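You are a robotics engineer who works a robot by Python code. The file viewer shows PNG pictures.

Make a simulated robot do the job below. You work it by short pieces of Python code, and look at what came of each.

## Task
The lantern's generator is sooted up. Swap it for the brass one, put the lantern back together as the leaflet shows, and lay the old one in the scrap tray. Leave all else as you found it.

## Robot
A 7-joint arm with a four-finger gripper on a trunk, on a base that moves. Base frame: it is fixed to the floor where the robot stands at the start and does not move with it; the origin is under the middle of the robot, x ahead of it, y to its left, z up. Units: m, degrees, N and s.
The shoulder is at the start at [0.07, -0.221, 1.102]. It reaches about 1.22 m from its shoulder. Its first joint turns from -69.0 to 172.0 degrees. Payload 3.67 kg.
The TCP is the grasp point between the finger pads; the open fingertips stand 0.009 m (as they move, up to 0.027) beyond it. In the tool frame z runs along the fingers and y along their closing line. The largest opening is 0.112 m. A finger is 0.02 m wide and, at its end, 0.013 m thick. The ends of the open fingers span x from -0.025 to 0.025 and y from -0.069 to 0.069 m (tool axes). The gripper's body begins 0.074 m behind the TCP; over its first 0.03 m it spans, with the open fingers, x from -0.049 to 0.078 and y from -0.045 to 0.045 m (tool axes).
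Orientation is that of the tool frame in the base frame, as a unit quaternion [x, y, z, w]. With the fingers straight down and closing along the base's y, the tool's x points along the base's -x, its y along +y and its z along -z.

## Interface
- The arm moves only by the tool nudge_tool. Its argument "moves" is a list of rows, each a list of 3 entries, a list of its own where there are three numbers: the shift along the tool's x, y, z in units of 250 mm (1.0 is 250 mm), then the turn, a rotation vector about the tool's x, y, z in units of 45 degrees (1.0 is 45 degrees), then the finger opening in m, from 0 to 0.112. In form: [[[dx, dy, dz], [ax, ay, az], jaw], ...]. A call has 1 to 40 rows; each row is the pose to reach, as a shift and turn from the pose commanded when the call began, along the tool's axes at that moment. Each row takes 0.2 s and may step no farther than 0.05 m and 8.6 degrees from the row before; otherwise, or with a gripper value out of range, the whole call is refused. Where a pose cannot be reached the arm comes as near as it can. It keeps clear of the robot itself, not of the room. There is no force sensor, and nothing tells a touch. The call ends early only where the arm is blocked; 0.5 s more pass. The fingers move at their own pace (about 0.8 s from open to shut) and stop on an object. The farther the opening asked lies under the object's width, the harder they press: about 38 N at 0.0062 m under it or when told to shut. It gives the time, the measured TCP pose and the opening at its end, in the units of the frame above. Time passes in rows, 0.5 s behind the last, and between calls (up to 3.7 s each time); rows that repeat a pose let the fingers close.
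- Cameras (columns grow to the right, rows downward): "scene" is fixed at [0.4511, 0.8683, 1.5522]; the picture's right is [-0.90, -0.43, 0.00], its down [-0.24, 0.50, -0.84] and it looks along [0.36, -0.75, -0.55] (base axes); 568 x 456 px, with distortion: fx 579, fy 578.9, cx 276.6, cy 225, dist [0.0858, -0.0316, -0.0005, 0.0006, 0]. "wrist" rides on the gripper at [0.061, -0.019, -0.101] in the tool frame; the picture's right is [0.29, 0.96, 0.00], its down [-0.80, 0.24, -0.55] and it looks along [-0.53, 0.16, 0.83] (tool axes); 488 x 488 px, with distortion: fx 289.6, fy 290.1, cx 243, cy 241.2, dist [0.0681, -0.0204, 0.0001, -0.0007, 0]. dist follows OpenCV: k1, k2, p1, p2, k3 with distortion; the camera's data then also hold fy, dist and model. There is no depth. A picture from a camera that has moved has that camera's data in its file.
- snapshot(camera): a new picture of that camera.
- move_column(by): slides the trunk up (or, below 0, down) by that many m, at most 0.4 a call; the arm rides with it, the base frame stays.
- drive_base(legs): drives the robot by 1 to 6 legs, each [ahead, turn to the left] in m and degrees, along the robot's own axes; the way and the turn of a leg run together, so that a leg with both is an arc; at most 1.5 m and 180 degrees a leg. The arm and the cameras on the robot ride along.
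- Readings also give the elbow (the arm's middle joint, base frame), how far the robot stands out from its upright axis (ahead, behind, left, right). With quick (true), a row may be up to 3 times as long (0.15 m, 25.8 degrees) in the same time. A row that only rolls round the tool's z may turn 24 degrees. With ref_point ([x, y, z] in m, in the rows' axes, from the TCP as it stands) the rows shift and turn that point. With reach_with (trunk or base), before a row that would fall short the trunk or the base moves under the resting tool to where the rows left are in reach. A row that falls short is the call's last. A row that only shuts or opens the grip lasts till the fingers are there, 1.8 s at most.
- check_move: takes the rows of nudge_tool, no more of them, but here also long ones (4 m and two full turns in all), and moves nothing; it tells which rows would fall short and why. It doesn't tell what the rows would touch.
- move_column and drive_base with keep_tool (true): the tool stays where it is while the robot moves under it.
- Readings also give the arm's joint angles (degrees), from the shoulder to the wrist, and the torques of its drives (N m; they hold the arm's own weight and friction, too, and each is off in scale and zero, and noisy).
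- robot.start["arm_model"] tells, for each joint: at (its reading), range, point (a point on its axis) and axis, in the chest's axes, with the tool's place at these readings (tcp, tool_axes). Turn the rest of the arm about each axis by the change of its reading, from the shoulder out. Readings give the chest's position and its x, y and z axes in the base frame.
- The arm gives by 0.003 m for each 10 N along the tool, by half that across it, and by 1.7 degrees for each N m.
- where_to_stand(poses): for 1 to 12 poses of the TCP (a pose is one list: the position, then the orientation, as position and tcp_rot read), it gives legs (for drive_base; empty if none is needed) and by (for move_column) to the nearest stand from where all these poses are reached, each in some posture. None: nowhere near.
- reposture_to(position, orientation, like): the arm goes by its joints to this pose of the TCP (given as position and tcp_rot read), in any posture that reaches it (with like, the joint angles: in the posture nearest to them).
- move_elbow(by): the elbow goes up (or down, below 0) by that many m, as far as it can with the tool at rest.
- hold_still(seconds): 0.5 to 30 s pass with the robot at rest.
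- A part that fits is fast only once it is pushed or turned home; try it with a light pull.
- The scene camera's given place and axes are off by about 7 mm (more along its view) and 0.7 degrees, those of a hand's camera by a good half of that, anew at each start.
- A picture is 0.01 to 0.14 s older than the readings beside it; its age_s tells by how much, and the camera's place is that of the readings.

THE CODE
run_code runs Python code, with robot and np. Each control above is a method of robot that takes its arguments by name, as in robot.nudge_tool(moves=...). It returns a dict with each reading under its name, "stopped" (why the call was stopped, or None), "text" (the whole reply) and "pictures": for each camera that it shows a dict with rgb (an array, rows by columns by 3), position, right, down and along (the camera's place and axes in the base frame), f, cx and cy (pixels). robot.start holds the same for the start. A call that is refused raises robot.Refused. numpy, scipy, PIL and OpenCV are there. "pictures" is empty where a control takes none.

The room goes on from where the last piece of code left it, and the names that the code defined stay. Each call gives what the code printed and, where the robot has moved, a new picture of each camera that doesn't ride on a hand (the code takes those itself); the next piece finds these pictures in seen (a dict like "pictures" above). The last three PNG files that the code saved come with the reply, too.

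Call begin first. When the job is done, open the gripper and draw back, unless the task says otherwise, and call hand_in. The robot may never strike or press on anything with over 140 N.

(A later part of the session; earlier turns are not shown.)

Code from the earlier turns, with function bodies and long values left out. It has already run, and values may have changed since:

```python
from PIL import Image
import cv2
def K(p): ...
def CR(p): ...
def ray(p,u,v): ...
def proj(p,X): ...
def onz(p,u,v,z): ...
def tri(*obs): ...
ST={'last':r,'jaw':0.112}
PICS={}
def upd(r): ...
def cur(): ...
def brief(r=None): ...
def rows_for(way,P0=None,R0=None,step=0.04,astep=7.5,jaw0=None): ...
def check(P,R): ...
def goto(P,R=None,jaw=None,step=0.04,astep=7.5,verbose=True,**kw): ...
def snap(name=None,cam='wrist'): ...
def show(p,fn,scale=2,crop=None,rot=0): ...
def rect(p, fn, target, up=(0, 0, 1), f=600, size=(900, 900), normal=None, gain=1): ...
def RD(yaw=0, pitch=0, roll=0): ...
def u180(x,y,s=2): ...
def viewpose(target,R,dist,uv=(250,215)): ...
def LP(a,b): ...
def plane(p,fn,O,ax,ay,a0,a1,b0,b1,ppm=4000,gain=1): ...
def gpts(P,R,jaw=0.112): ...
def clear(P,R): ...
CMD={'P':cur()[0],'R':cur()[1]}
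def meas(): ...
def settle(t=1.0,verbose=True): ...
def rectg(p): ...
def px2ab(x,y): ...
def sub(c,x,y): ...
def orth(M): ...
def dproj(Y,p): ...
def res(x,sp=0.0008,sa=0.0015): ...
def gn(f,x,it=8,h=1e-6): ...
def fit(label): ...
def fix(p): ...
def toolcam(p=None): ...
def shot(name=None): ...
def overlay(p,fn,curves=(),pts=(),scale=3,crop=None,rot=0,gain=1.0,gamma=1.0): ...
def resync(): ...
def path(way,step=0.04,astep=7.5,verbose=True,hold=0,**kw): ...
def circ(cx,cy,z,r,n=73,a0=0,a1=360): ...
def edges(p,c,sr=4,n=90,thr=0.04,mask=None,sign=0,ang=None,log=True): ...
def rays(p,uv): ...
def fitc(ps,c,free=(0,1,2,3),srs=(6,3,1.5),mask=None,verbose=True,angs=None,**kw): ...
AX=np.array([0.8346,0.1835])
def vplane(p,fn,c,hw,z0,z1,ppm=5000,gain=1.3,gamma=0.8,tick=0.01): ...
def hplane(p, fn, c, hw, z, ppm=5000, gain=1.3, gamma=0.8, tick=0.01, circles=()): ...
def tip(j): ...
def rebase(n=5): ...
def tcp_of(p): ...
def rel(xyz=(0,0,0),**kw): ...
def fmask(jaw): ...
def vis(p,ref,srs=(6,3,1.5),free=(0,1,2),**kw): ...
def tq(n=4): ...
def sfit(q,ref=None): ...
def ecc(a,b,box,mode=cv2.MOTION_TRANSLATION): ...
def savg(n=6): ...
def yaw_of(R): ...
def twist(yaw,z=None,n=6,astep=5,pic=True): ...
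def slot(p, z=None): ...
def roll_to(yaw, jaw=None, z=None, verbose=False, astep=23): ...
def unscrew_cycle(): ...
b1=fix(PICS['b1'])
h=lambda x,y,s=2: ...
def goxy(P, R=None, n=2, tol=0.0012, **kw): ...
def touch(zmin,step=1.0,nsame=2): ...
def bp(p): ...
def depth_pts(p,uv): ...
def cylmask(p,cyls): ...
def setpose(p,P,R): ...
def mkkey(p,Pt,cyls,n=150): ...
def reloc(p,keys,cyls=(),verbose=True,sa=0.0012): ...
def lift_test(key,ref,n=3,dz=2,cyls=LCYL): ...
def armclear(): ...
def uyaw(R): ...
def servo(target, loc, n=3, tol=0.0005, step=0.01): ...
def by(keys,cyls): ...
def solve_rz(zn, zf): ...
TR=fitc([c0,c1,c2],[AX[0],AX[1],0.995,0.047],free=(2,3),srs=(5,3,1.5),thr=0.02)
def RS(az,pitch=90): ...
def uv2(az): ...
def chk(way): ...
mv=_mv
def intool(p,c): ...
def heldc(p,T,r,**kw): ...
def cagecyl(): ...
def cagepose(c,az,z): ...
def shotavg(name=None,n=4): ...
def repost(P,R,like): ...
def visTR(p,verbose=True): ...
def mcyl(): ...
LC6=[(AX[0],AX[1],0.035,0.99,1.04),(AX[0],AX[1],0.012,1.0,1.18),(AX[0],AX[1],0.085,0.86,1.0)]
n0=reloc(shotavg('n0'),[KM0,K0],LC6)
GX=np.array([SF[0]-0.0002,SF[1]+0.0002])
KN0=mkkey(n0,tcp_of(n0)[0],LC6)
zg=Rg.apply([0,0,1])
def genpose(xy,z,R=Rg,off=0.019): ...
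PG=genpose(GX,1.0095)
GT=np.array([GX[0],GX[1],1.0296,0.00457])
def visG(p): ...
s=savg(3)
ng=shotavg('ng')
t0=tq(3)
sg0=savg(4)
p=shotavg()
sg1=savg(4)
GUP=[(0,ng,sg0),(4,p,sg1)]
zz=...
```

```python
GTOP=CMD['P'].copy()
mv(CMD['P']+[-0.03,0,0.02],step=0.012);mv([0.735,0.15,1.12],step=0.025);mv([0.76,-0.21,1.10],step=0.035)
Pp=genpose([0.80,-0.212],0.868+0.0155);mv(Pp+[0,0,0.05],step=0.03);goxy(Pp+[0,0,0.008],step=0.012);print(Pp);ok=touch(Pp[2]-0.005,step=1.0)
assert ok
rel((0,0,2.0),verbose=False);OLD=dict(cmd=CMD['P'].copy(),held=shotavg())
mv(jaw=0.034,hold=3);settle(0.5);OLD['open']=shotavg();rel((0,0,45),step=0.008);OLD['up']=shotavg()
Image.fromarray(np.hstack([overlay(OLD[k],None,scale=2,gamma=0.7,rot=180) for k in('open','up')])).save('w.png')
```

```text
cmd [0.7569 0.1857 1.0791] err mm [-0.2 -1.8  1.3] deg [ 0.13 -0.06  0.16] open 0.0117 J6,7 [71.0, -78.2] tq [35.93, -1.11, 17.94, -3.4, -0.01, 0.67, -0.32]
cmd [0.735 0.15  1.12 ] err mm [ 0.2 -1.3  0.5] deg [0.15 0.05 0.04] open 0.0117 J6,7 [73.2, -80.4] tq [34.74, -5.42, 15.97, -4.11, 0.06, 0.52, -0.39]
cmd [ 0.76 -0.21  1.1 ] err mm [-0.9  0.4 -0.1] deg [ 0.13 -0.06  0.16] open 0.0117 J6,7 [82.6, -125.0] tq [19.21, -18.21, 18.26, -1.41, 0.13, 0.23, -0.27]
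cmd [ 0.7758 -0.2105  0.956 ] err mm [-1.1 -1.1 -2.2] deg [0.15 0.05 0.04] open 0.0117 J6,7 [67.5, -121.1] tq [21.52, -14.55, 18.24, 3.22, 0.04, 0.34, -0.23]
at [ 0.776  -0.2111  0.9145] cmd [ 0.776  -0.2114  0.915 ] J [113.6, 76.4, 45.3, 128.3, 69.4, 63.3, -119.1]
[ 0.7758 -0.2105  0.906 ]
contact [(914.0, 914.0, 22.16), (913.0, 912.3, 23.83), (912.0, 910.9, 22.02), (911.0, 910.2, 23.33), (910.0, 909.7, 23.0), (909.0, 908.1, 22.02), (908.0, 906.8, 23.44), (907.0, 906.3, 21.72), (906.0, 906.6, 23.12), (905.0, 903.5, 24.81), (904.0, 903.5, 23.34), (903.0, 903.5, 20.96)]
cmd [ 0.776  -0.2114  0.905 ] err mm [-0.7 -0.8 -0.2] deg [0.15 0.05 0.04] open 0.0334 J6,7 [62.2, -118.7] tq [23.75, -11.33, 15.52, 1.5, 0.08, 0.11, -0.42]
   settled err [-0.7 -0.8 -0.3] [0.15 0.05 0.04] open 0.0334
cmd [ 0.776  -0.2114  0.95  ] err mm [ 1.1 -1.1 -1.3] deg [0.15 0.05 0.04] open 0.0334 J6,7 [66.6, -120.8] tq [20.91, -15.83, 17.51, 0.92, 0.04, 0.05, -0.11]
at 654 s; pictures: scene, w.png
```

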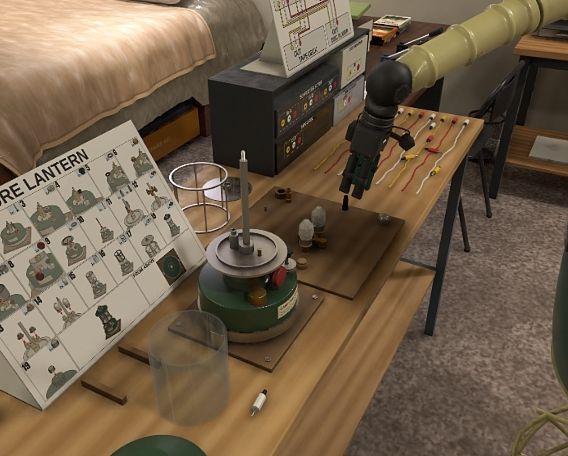

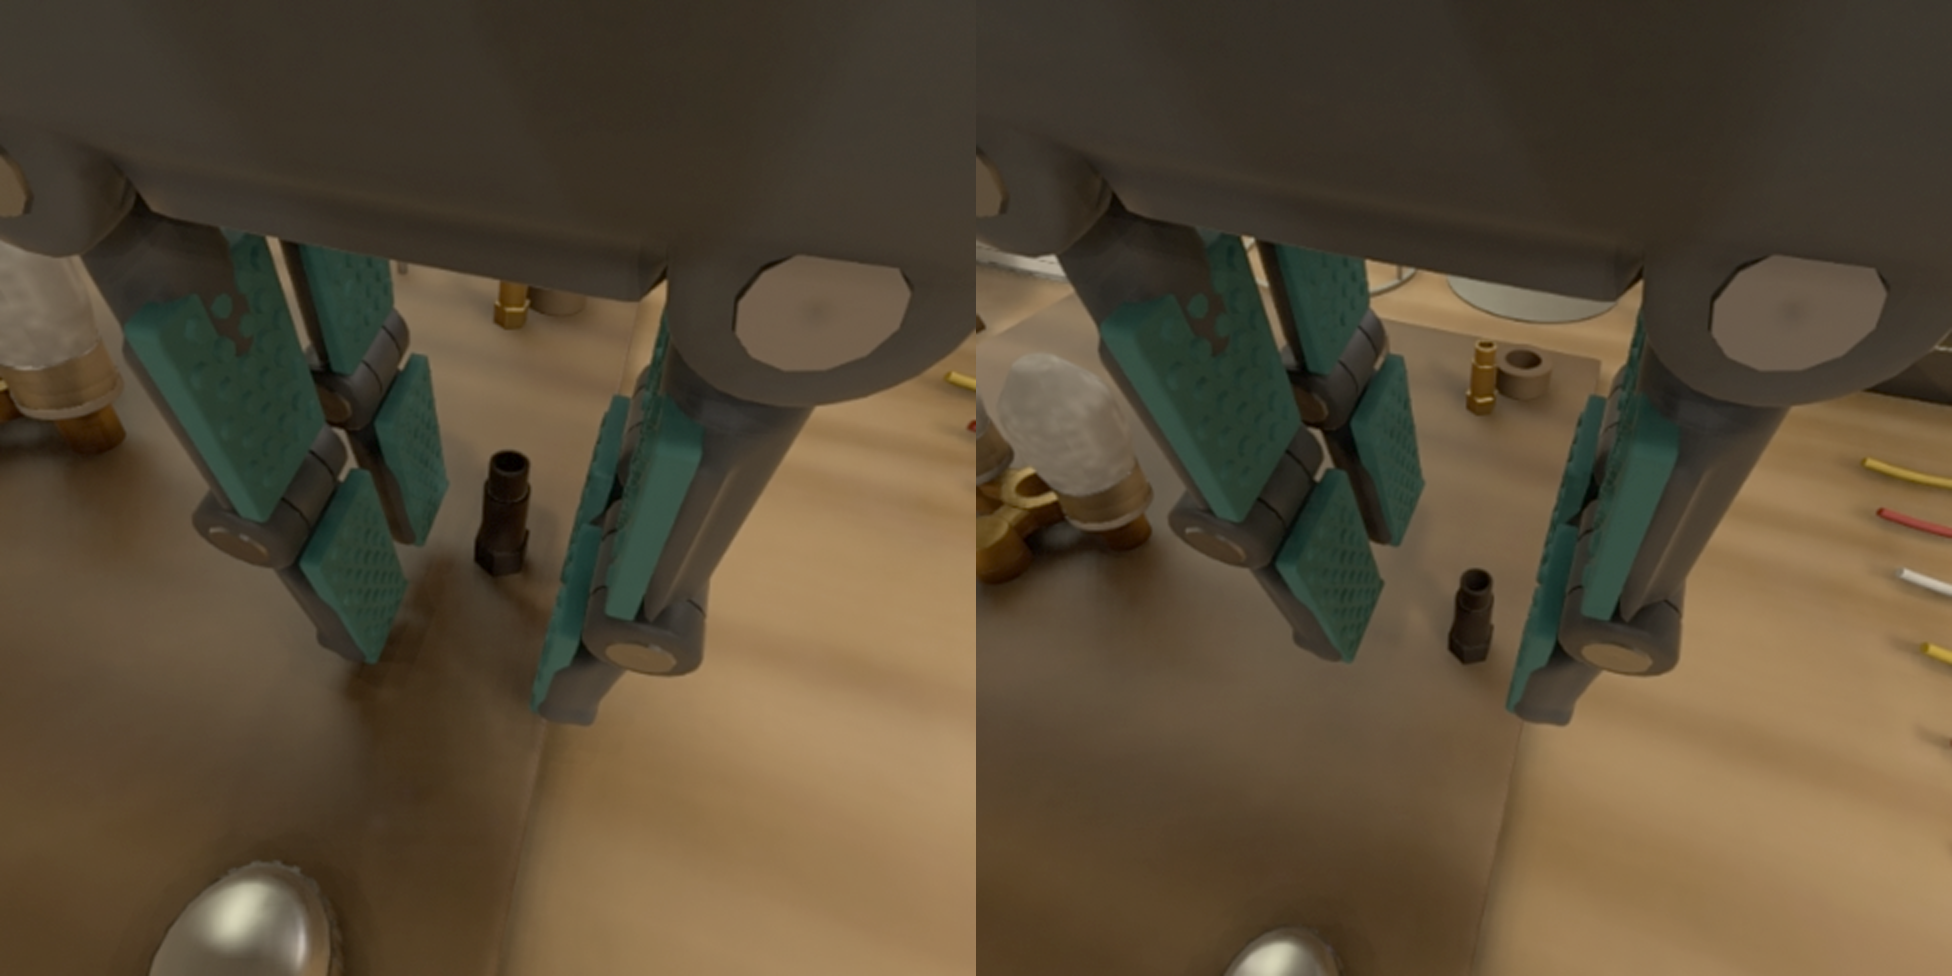

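```python
u=OLD['up'];B0=onz(u,*u180(510,345),0.9026);print(B0,tri((u,*u180(510,345)),(b1,*u180(647,594))))
print('socket',tri((u,*u180(546,358)),(b1,*u180(673,588))))
BX=B0[:2];mv(genpose(BX,0.8825)+[-0.008,0,0.04],step=0.025);settle(0.5,False);p=shotavg('br1')
BT=fitc([p,u,b1],[BX[0],BX[1],0.9026,0.00457],free=(0,1,2),srs=(3,1.5,1.2),thr=0.02)
overlay(p,'w.png',scale=6,crop=(170,130,310,290),gamma=0.7,rot=180,curves=[circ(*BT)]);
```

```text
[ 0.9258 -0.1916  0.9026] (array([ 0.9265, -0.1914,  0.9022]), array([0., 0.]))
socket (array([ 0.9506, -0.2066,  0.8845]), array([0.0004, 0.0004]))
cmd [ 0.8937 -0.1901  0.945 ] err mm [ 0.3 -0.2 -0.8] deg [ 0.27  0.05 -0.06] open 0.0334 J6,7 [62.0, -123.4] tq [31.08, -10.63, 19.54, 0.92, 0.23, 0.13, -0.37]
circle [ 925.57 -192.33  904.48    4.57] n [51, 53, 51] med px 0.39
at 656 s; pictures: scene, w.png
```

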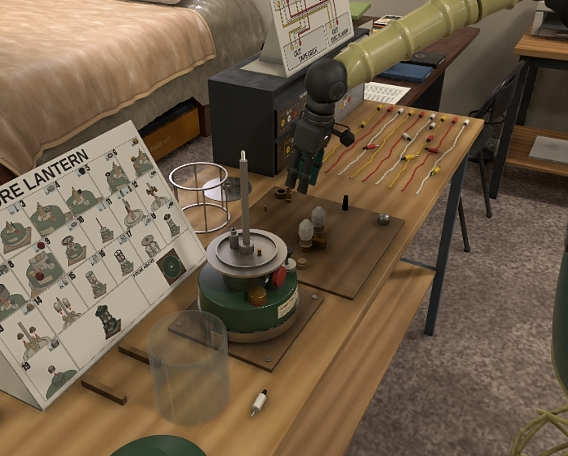

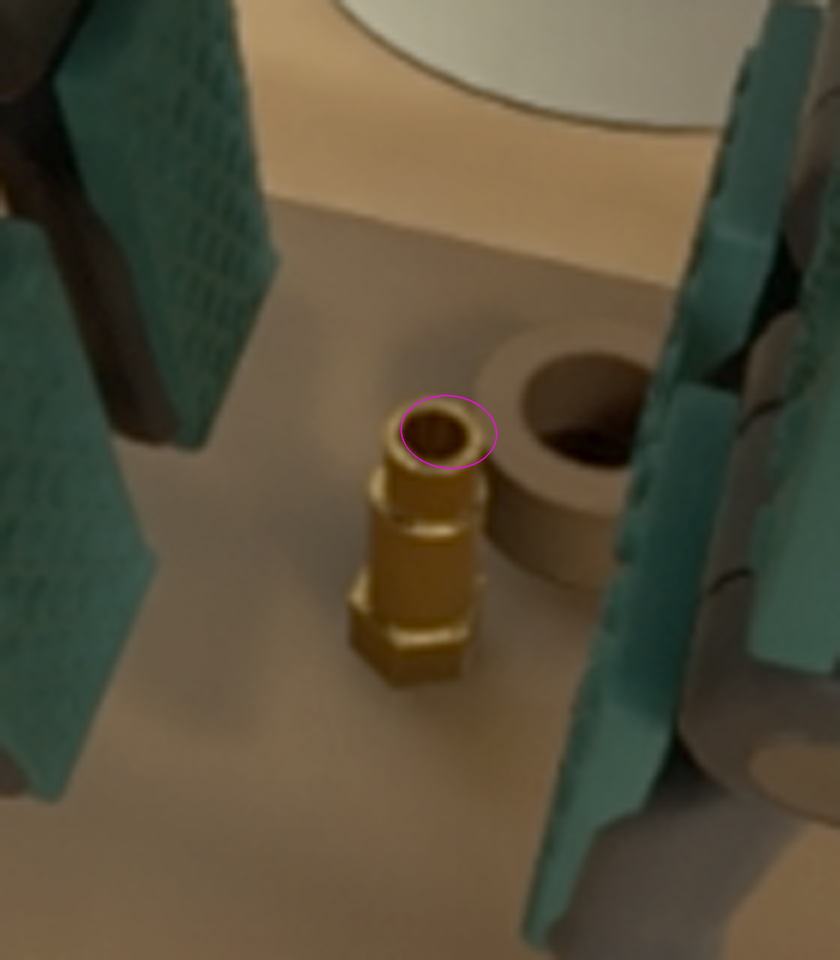

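```python
def topfit(p,guess,r=0.0031,**kw): return fitc([p],np.r_[guess,r],free=(0,1),srs=(2,1.2),thr=0.03,verbose=False,**kw)
p=PICS['br1'];c=fitc([p],[0.9263,-0.1914,0.9026,0.0031],free=(0,1,3),srs=(2,1.2),thr=0.03,sign=1);RB=c[3];BX=c[:2]
n4=PICS['n4'];cg_=fitc([n4],GT,free=(0,1),srs=(3,1.5,1.2),thr=0.02);print('old in tool before closing',intool(n4,cg_))
PB=genpose(BX,0.8825)
mv(PB+[-0.002,0,0.012],jaw=0.03,step=0.01)
for it in range(3):
    tgt=genpose(BX,0.8825)
    settle(0.5,False);p=shotavg();c=topfit(p,np.r_[BX,0.9026],RB,sign=1);P=tcp_of(p)[0];Pt=P-np.r_[c[:2]-BX,0];print('tcp',(Pt*1000).round(2),'tgt',(tgt*1000).round(2),'in tool',intool(p,c))
    e=tgt-Pt
    if np.abs(e).max()<0.0006: break
    mv(CMD['P']+e*[0.8,0.8,0.9],step=0.004,verbose=False)
settle(0.5,False);p=shotavg('br2');c=topfit(p,np.r_[BX,0.9026],RB,sign=1);print(intool(p,c),tcp_of(p)[0],CMD['P'])
Image.fromarray(np.hstack([overlay(n4,None,scale=6,crop=(170,160,310,300),gamma=0.6,rot=180),overlay(p,None,scale=6,crop=(170,160,310,300),gamma=0.7,rot=180,curves=[circ(*c)])])).save('w.png')
```

```text
circle [ 926.29 -190.83  902.6     3.26] n [90] med px 0.08
circle [ 811.63  185.03 1029.6     4.57] n [87] med px 0.22
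old in tool before closing [-24.13   0.29   8.03]
cmd [ 0.9001 -0.1893  0.917 ] err mm [-1.6 -1.3 -0.7] deg [ 0.27  0.05 -0.06] open 0.0296 J6,7 [59.5, -122.8] tq [31.49, -8.67, 18.56, -1.09, 0.03, 0.15, -0.33]
tcp [ 899.63 -190.25  916.47] tgt [ 902.14 -189.31  904.96] in tool [-23.18   1.    19.11]
tcp [ 903.78 -188.45  904.98] tgt [ 902.14 -189.31  904.96] in tool [-21.62  -1.01   7.01]
tcp [ 900.44 -189.23  905.72] tgt [ 902.14 -189.31  904.96] in tool [-24.7   -0.05   8.39]
[-22.74  -0.22   6.4 ] [ 0.9017 -0.1895  0.9041] [ 0.9022 -0.1893  0.9059]
at 661 s; pictures: scene, w.png
```

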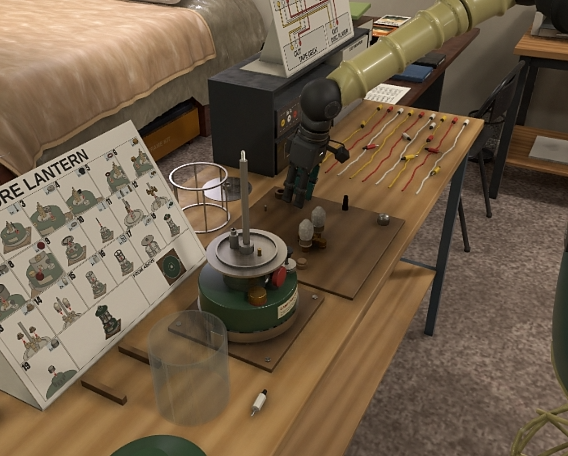

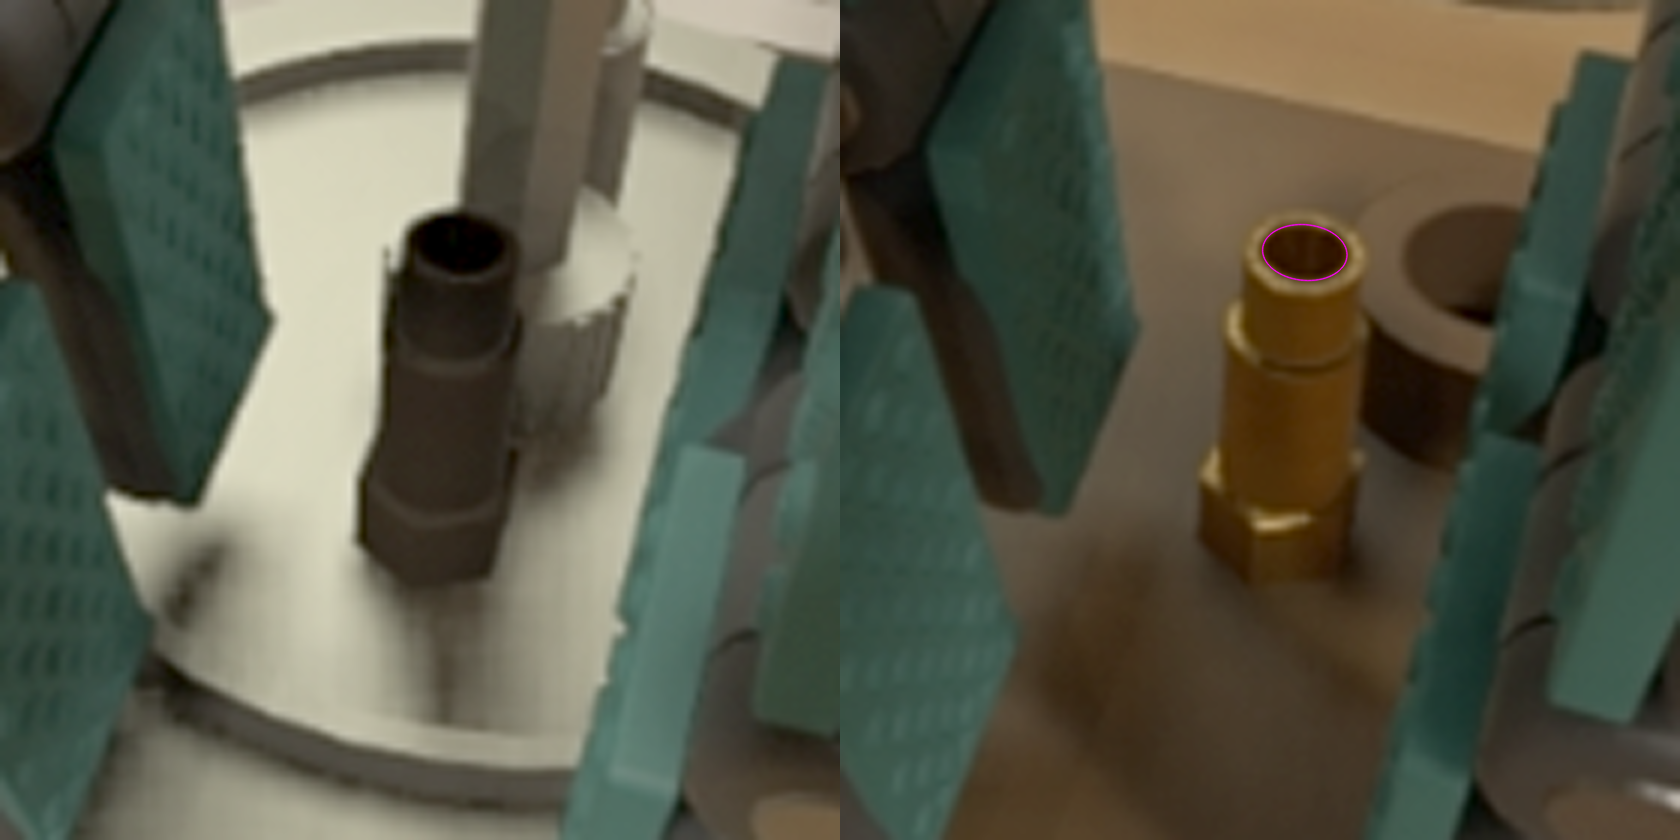

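```python
rel((0,0,0.7),verbose=False);mv(jaw=0.004,hold=3);settle(0.5);bg=shotavg('bg');t0=tq(2)
for dz in (3,4):
    rel((0,0,dz),step=0.003,verbose=False);print('cmd',CMD['P'][2],'meas',cur()[0],ST['last']['joint torques'][0]-t0[0])
rel((0,0,18),step=0.005);bu=shotavg('bu');s=savg(3)
Image.fromarray(np.hstack([overlay(q,None,scale=7,crop=(195,175,275,290),gamma=0.6,rot=180) for q in (GUP[4][1],bg,bu)])).save('w.png')
overlay(s,'s.png',scale=9,crop=(260,150,340,230),gamma=0.7);
```

```text
cmd [ 0.9022 -0.1893  0.9066] err mm [ 0.5 -0.5 -0.7] deg [0.37 0.04 0.07] open 0.0114 J6,7 [58.4, -122.4] tq [33.97, -7.31, 19.16, -0.96, 0.21, 0.23, -0.38]
   settled err [ 0.5 -0.5 -0.7] [0.37 0.04 0.07] open 0.0114
cmd 0.9096038606549468 meas [ 0.9012 -0.1892  0.9079] -1.1400000000000006
cmd 0.9136038606549468 meas [ 0.9011 -0.189   0.914 ] -1.1000000000000014
cmd [ 0.9022 -0.1893  0.9316] err mm [-0.6  0.4  0.1] deg [0.37 0.04 0.07] open 0.0114 J6,7 [60.3, -123.4] tq [32.15, -8.75, 17.82, -0.07, 0.06, 0.08, -0.47]
at 667 s; pictures: scene, w.png, s.png
```

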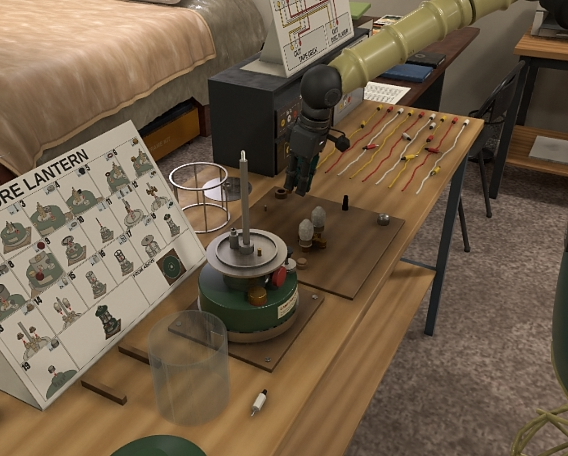

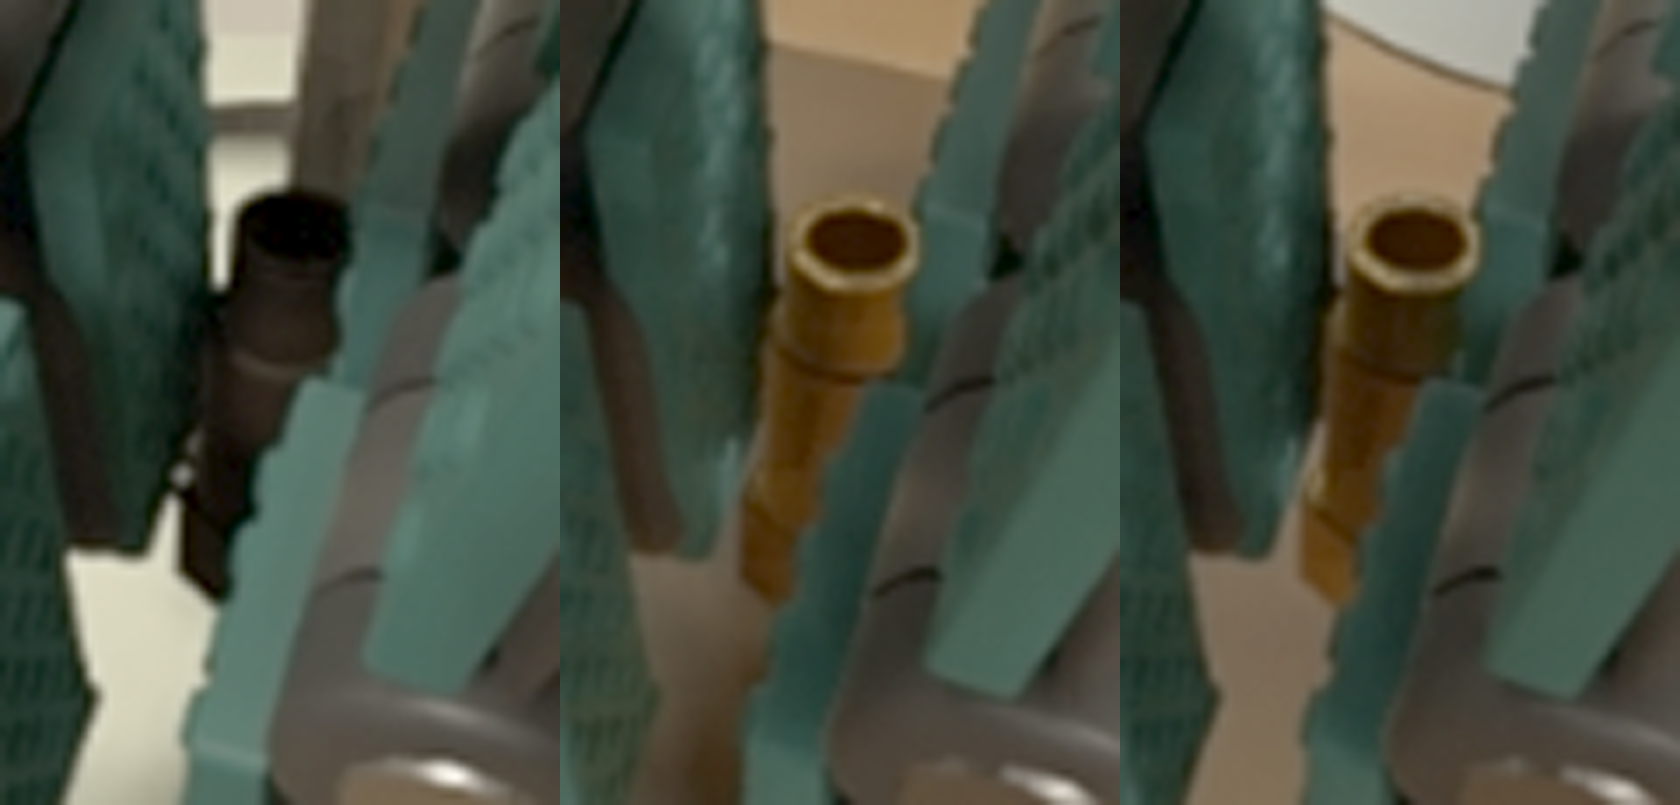

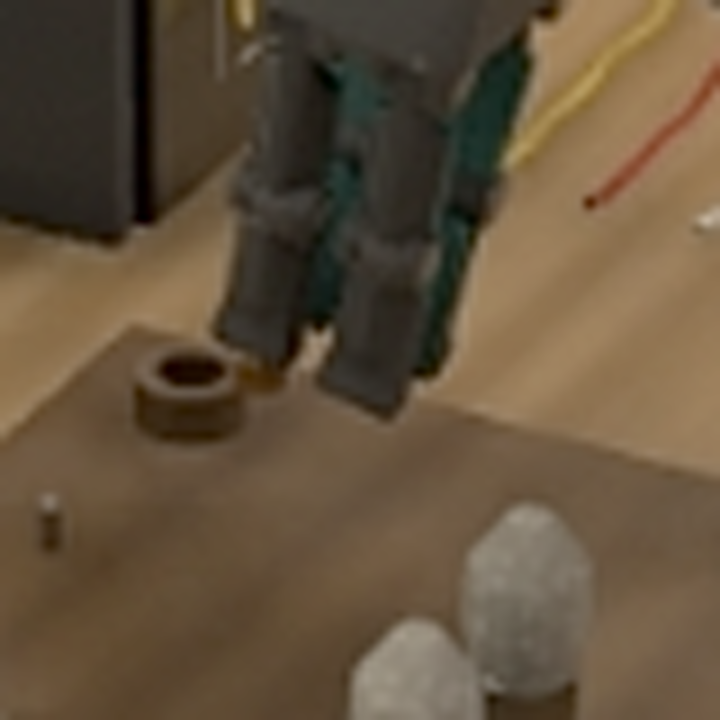

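```python
def mkkey2(p,Pt,extra=None,n=150):
    q=setpose(p,Pt,tcp_of(p)[1]);m=fmask(p['jaw']).copy()
    if extra is not None: m&=extra
    m=cv2.erode(m,np.ones((15,15),np.uint8),borderValue=0);m[:9]=0;m[-9:]=0;m[:,:9]=0;m[:,-9:]=0
    uv=cv2.goodFeaturesToTrack(bp(q),400,0.004,6,mask=m,blockSize=7)[:,0];X,ok,onl=depth_pts(q,uv)
    d=rays(q,uv);o=q['position'];ts=np.linspace(0.03,0.5,1500);keep=ok.copy()
    for i in range(len(uv)):
        W=o+ts[:,None]*d[i];r=np.linalg.norm(W[:,:2]-AX,axis=1)
        hit=((r<0.082)&(W[:,2]<0.95)&(W[:,2]>0.86))|((r<0.066)&(W[:,2]<0.996)&(W[:,2]>0.975))
        if hit.any(): X[i]=W[hit.argmax()];onl[i]=False;keep[i]=True
        elif not onl[i] and (X[i,1]>0.31 or X[i,1]<0.0): keep[i]=False
    q['uv']=uv[keep][:n];q['X']=X[keep][:n];q['onl']=onl[keep][:n];print('key feats',len(q['uv']),'leaflet',q['onl'].sum());return q
# the way out: the picture at +8 (still on the pin) is the reference
KGN=mkkey2(GUP[2][1],np.array([0.7869,0.1857,1.0411]))
for g in GUP: print(g[0],end='');reloc(g[1],[KGN])
mv([0.88,-0.18,1.10],step=0.03);mv([0.74,0.05,1.12],step=0.035);mv(GTOP+[-0.03,0,0.02],step=0.03);mv(GTOP,step=0.01);settle(0.5,False)
p=shotavg();q=reloc(p,[KGN]);s=savg(3)
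overlay(KGN,'w.png',pts=KGN['X'],scale=2,gamma=0.7,rot=180)
Image.fromarray(np.hstack([overlay(q_,None,scale=12,crop=(240,215,285,270),gamma=0.7) for q_ in (GUP[6][2],s)])).save('s.png')
```

```text
key feats 114 leaflet 1
0  reloc n 98 med 0.63 tcp [ 787.29  185.67 1032.94] sd [0.05 0.04 0.05] cmd [ 786.94  185.66 1033.06] tilt [0.26 0.03 0.15]
4  reloc n 109 med 0.23 tcp [ 787.21  185.64 1036.7 ] sd [0.03 0.03 0.04] cmd [ 786.94  185.66 1037.06] tilt [0.29 0.02 0.16]
8  reloc n 114 med 0.25 tcp [ 786.9   185.86 1041.3 ] sd [0.03 0.03 0.04] cmd [ 786.94  185.66 1041.06] tilt [ 0.28 -0.01  0.21]
12  reloc n 113 med 0.16 tcp [ 786.78  185.71 1044.08] sd [0.03 0.02 0.04] cmd [ 786.94  185.66 1045.06] tilt [ 0.33 -0.01  0.27]
16  reloc n 103 med 0.35 tcp [ 786.46  185.86 1049.35] sd [0.04 0.03 0.05] cmd [ 786.94  185.66 1049.06] tilt [0.15 0.06 0.11]
20  reloc n 103 med 0.31 tcp [ 786.74  185.82 1053.35] sd [0.04 0.03 0.05] cmd [ 786.94  185.66 1053.06] tilt [0.15 0.05 0.13]
26  reloc n 90 med 0.74 tcp [ 786.69  185.48 1060.21] sd [0.06 0.05 0.08] cmd [ 786.94  185.66 1059.06] tilt [ 0.17 -0.12  0.15]
cmd [ 0.88 -0.18  1.1 ] err mm [ 1.3  1.  -0.4] deg [0.37 0.04 0.07] open 0.0114 J6,7 [75.0, -126.1] tq [28.52, -13.47, 19.25, -2.19, 0.12, 0.28, -0.44]
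cmd [0.74 0.05 1.12] err mm [ 2.3  1.1 -1.6] deg [0.13 0.05 0.16] open 0.0114 J6,7 [73.6, -89.7] tq [31.42, -7.26, 16.63, -3.86, -0.08, 0.14, -0.5]
cmd [0.7569 0.1857 1.0791] err mm [ 1.1  1.8 -1.2] deg [-0.09 -0.06  0.02] open 0.0114 J6,7 [70.4, -78.0] tq [36.6, -1.76, 15.48, -3.87, -0.14, 0.57, -0.29]
cmd [0.7869 0.1857 1.0591] err mm [0.8 0.4 0.2] deg [ 0.03 -0.06  0.03] open 0.0114 J6,7 [69.0, -80.6] tq [38.84, -1.96, 16.38, -3.35, -0.1, 0.36, -0.3]
  reloc n 93 med 0.74 tcp [ 787.86  186.45 1059.3 ] sd [0.06 0.05 0.07] cmd [ 786.94  185.66 1059.06] tilt [ 0.06 -0.07  0.1 ]
at 675 s; pictures: scene, w.png, s.png
```

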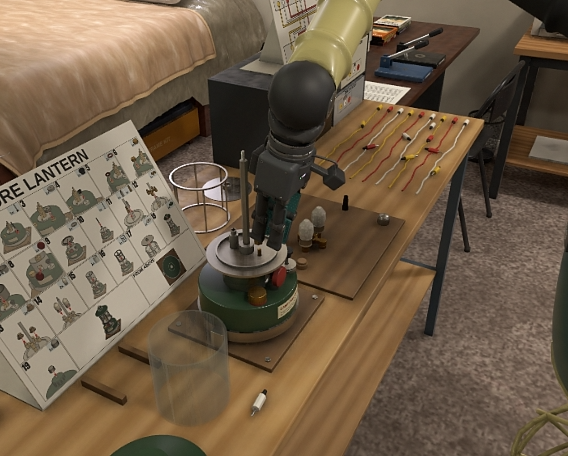

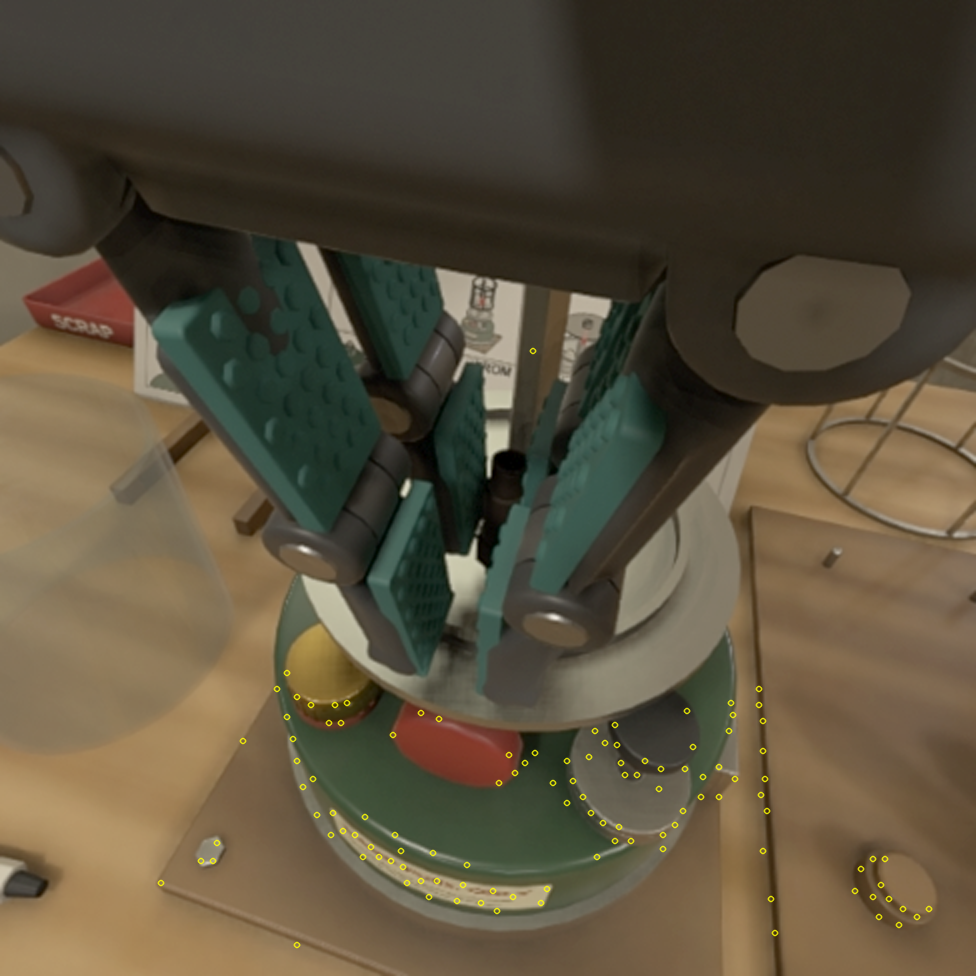

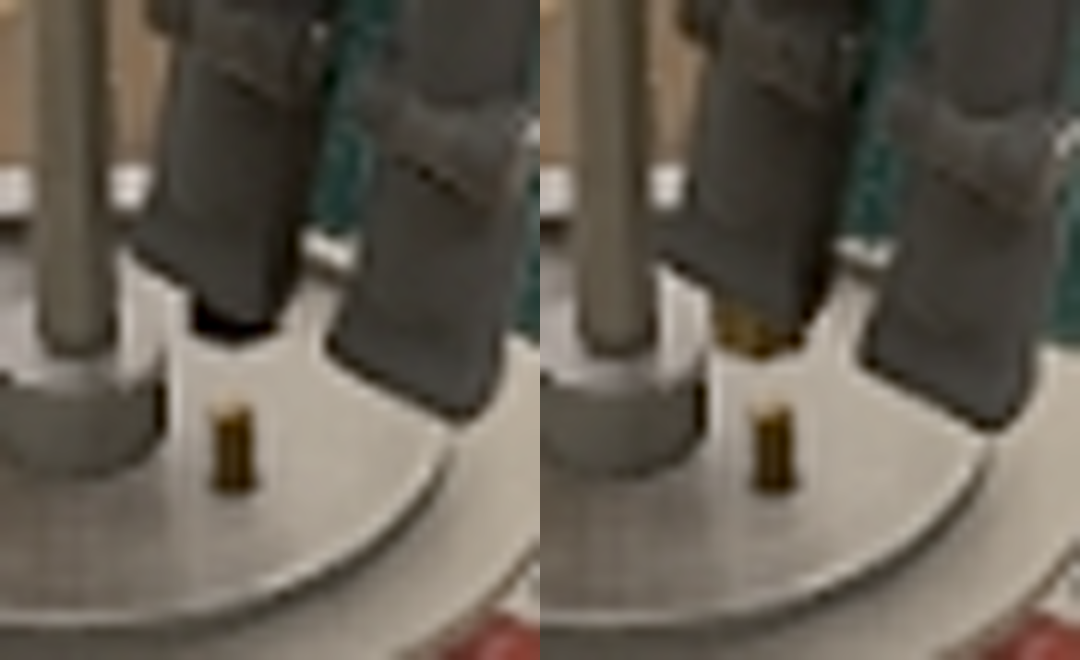

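```python
GXY=np.array([0.7871,0.18575])
rel((-0.6,-0.6,-9),step=0.004,verbose=False)
locG=lambda p:tcp_of(reloc(p,[KGN]))[0]
p,Pt=servo(np.r_[GXY,1.0495],locG,n=5,tol=0.00035,step=0.003)
def descend(xy,zend,loc,step=1.5,stall=0.0022,tol=0.0004,gain=0.5,zoff=None):
    p=shot();Pt=loc(p);zoff=Pt[2]-CMD['P'][2] if zoff is None else zoff
    while True:
        e=xy-Pt[:2];d=np.where(np.abs(e)>tol,np.clip(e*gain,-0.0005,0.0005),0)
        mv(CMD['P']+np.r_[d,-step/1000],verbose=False,step=0.004);p=shot();Pt=loc(p)
        if Pt[2]-CMD['P'][2]-zoff>stall: print('stalled at',Pt);return False,p,Pt
        if Pt[2]<zend: return True,p,Pt
ok,p,Pt=descend(GXY,1.038,locG)
s=savg(3);Image.fromarray(np.hstack([overlay(q_,None,scale=12,crop=(240,215,285,270),gamma=0.7) for q_ in (GUP[1][2],s)])).save('s.png')
Image.fromarray(np.hstack([overlay(q,None,scale=7,crop=(195,175,275,290),gamma=0.6,rot=180) for q in (bu,p)])).save('w.png')
```

```text
reloc n 104 med 0.37 tcp [ 786.75  184.44 1050.14] sd [0.04 0.03 0.05] cmd [ 786.34  185.06 1050.06] tilt [ 0.08 -0.1   0.06]
  reloc n 112 med 0.41 tcp [ 787.01  185.91 1049.71] sd [0.04 0.03 0.05] cmd [ 786.64  186.18 1049.51] tilt [ 0.1  -0.18  0.14]
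  reloc n 114 med 0.38 tcp [ 787.06  185.87 1049.75] sd [0.04 0.03 0.05] cmd [ 786.64  186.18 1049.51] tilt [ 0.11 -0.16  0.15]
  reloc n 112 med 0.36 tcp [ 786.39  186.13 1048.39] sd [0.04 0.03 0.05] cmd [ 786.64  186.18 1048.01] tilt [ 0.02 -0.01  0.12]
  reloc n 113 med 0.26 tcp [ 787.11  186.15 1047.12] sd [0.04 0.03 0.04] cmd [ 786.99  186.18 1046.51] tilt [ 0.05 -0.02  0.11]
  reloc n 108 med 0.62 tcp [ 786.99  186.13 1045.2 ] sd [0.05 0.04 0.06] cmd [ 786.99  186.18 1045.01] tilt [0.15 0.04 0.19]
  reloc n 114 med 0.22 tcp [ 787.13  186.49 1043.77] sd [0.03 0.02 0.04] cmd [ 786.99  186.18 1043.51] tilt [0.12 0.13 0.12]
  reloc n 114 med 0.27 tcp [ 786.93  186.35 1042.59] sd [0.04 0.03 0.05] cmd [ 786.99  185.81 1042.01] tilt [0.1  0.   0.16]
  reloc n 110 med 0.62 tcp [ 786.88  186.18 1040.33] sd [0.04 0.03 0.05] cmd [ 786.99  185.51 1040.51] tilt [ 0.13 -0.04  0.16]
  reloc n 113 med 0.23 tcp [ 786.99  186.12 1039.38] sd [0.03 0.03 0.04] cmd [ 786.99  185.29 1039.01] tilt [0.19 0.05 0.16]
  reloc n 108 med 0.28 tcp [ 786.82  185.8  1038.61] sd [0.03 0.03 0.04] cmd [ 786.99  185.29 1037.51] tilt [ 0.35 -0.04  0.2 ]
  reloc n 107 med 0.56 tcp [ 786.76  185.53 1036.37] sd [0.05 0.04 0.05] cmd [ 786.99  185.29 1036.01] tilt [0.36 0.01 0.29]
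at 682 s; pictures: scene, s.png, w.png
```

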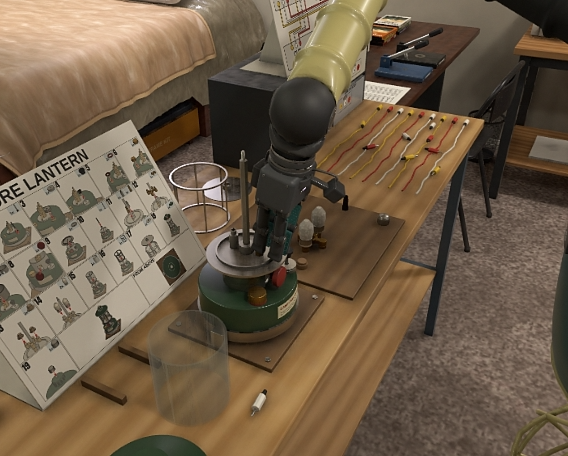

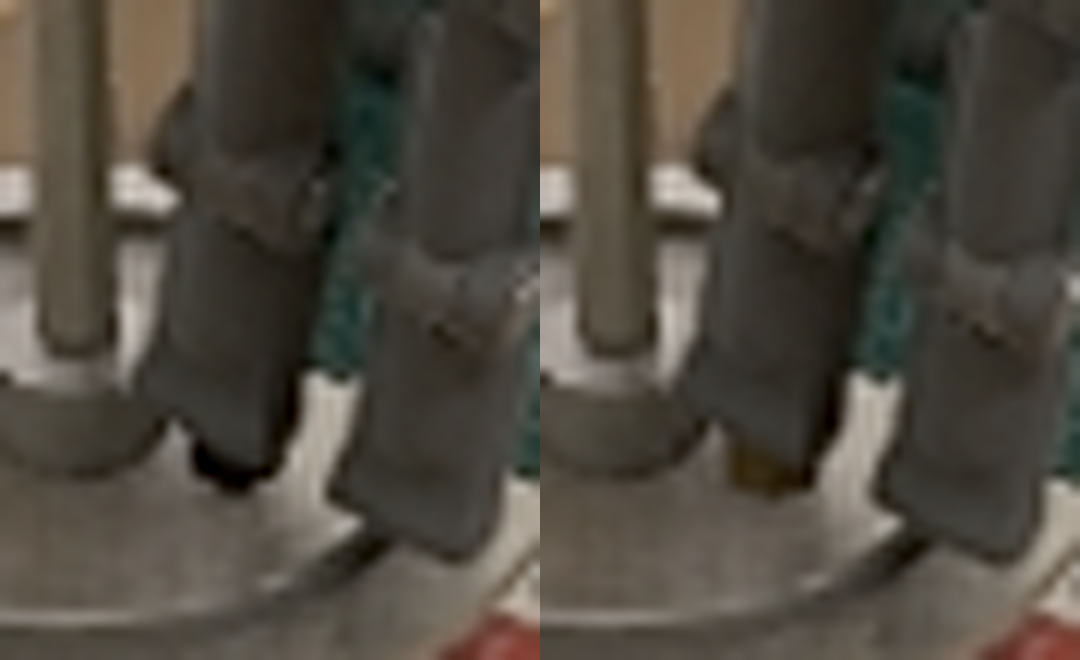

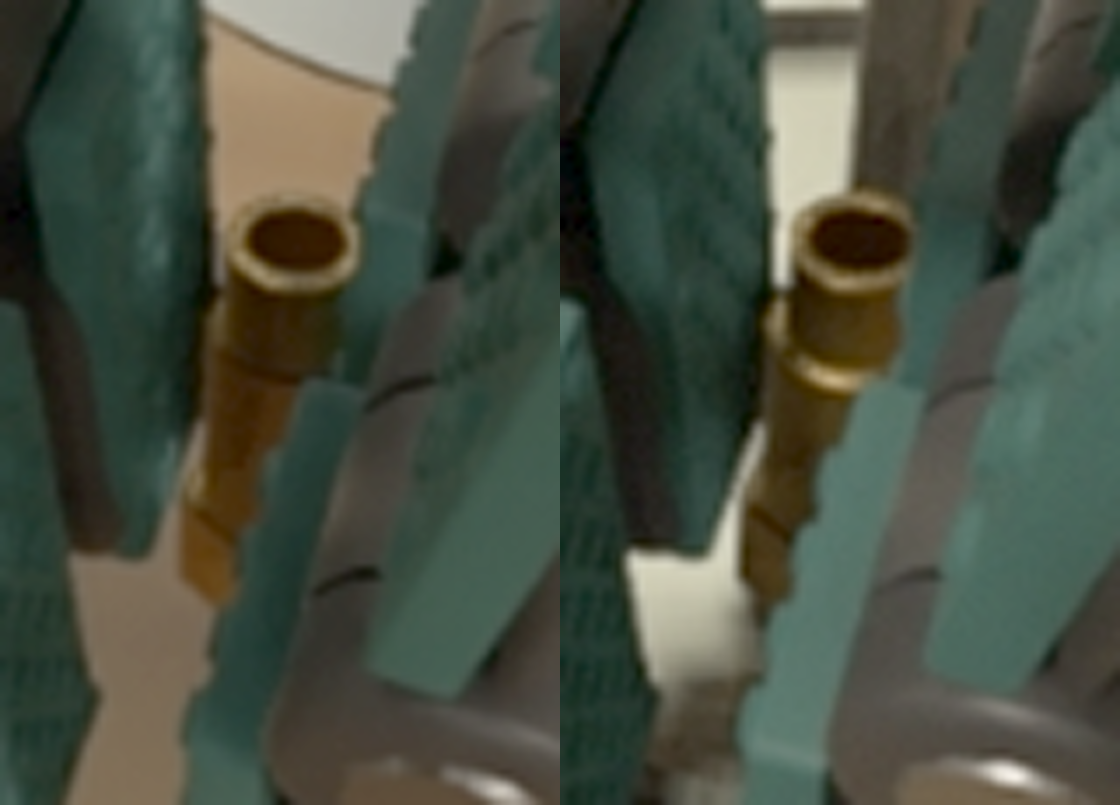

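```python
ok,p,Pt=descend(GXY,1.030,locG,step=1.2,stall=0.0028)
print(ST['last']['joint torques'])
mv(np.r_[CMD['P'][:2],1.0328],verbose=False);p1=shotavg();locG(p1)
mv(jaw=0.034,hold=3);settle(0.5);p=shotavg('nb');visTR(p)
mv(CMD['P']-0.03*zg+[-0.012,0,0],step=0.006);mv([0.772,0.187,1.05],RD(-3,36),jaw=0.112,step=0.01,astep=5);settle(0.5,False)
n5=reloc(shotavg('n5'),[KN0],LC6);visTR(n5)
Image.fromarray(np.hstack([vplane(q,None,GX,0.02,0.985,1.04,16000,gain=1.3,gamma=0.7,tick=0.005) for q in (n0,n5)])).save('w.png')
Image.fromarray(np.hstack([overlay(q,None,scale=6,crop=(180,160,300,300),gamma=0.65,rot=180) for q in (n4,p)])).save('l.png')
```

```text
reloc n 107 med 0.44 tcp [ 786.81  185.56 1036.33] sd [0.04 0.03 0.05] cmd [ 786.99  185.29 1036.01] tilt [0.35 0.03 0.3 ]
  reloc n 99 med 0.49 tcp [ 786.71  185.73 1034.88] sd [0.04 0.03 0.05] cmd [ 786.99  185.29 1034.81] tilt [0.24 0.05 0.21]
  reloc n 100 med 0.25 tcp [ 786.93  186.06 1034.79] sd [0.04 0.03 0.04] cmd [ 786.99  185.29 1033.61] tilt [ 0.15 -0.05  0.09]
  reloc n 98 med 0.34 tcp [ 786.88  186.11 1034.64] sd [0.04 0.03 0.05] cmd [ 786.99  185.29 1032.41] tilt [ 0.13 -0.19  0.04]
  reloc n 92 med 0.49 tcp [ 786.85  186.03 1034.47] sd [0.05 0.04 0.05] cmd [ 786.99  185.29 1031.21] tilt [ 0.1  -0.27  0.03]
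stalled at [0.7869 0.186  1.0345]
[32.71, -1.93, 12.49, -3.47, 0.02, 0.03, -0.39]
  reloc n 91 med 0.51 tcp [ 786.79  185.91 1034.35] sd [0.05 0.04 0.06] cmd [ 786.99  185.29 1032.8 ] tilt [ 0.13 -0.4  -0.01]
cmd [0.787  0.1853 1.0328] err mm [ 0.   1.  -0.9] deg [-0.2   0.06  0.01] open 0.0336 J6,7 [68.3, -79.4] tq [39.12, 0.19, 17.48, -2.62, 0.06, 0.52, -0.3]
   settled err [ 0.1  1.  -0.9] [-0.2   0.06  0.01] open 0.0336
  TR tcp [ 786.22  186.61 1032.28] cmd [ 786.99  185.29 1032.8 ] tq 39.12
cmd [0.7688 0.1857 1.0621] err mm [0.9 0.4 0.1] deg [-0.08  0.06  0.02] open 0.0336 J6,7 [69.5, -78.7] tq [37.34, -1.22, 15.53, -4.35, 0.07, 0.53, -0.42]
cmd [0.772 0.187 1.05 ] err mm [-1.   0.8 -0.2] deg [ 0.27 -0.01 -0.05] open 0.1116 J6,7 [76.5, -56.9] tq [37.94, -0.79, 15.2, -1.43, -0.23, 0.78, -0.43]
  reloc n 79 med 0.07 tcp [ 771.78  187.69 1048.32] sd [0.06 0.11 0.12] cmd [ 772.  187. 1050.] tilt [ 0.24 -0.14 -0.13]
  TR tcp [ 771.47  187.71 1049.24] cmd [ 772.  187. 1050.] tq 36.86
at 690 s; pictures: scene, w.png, l.png
```

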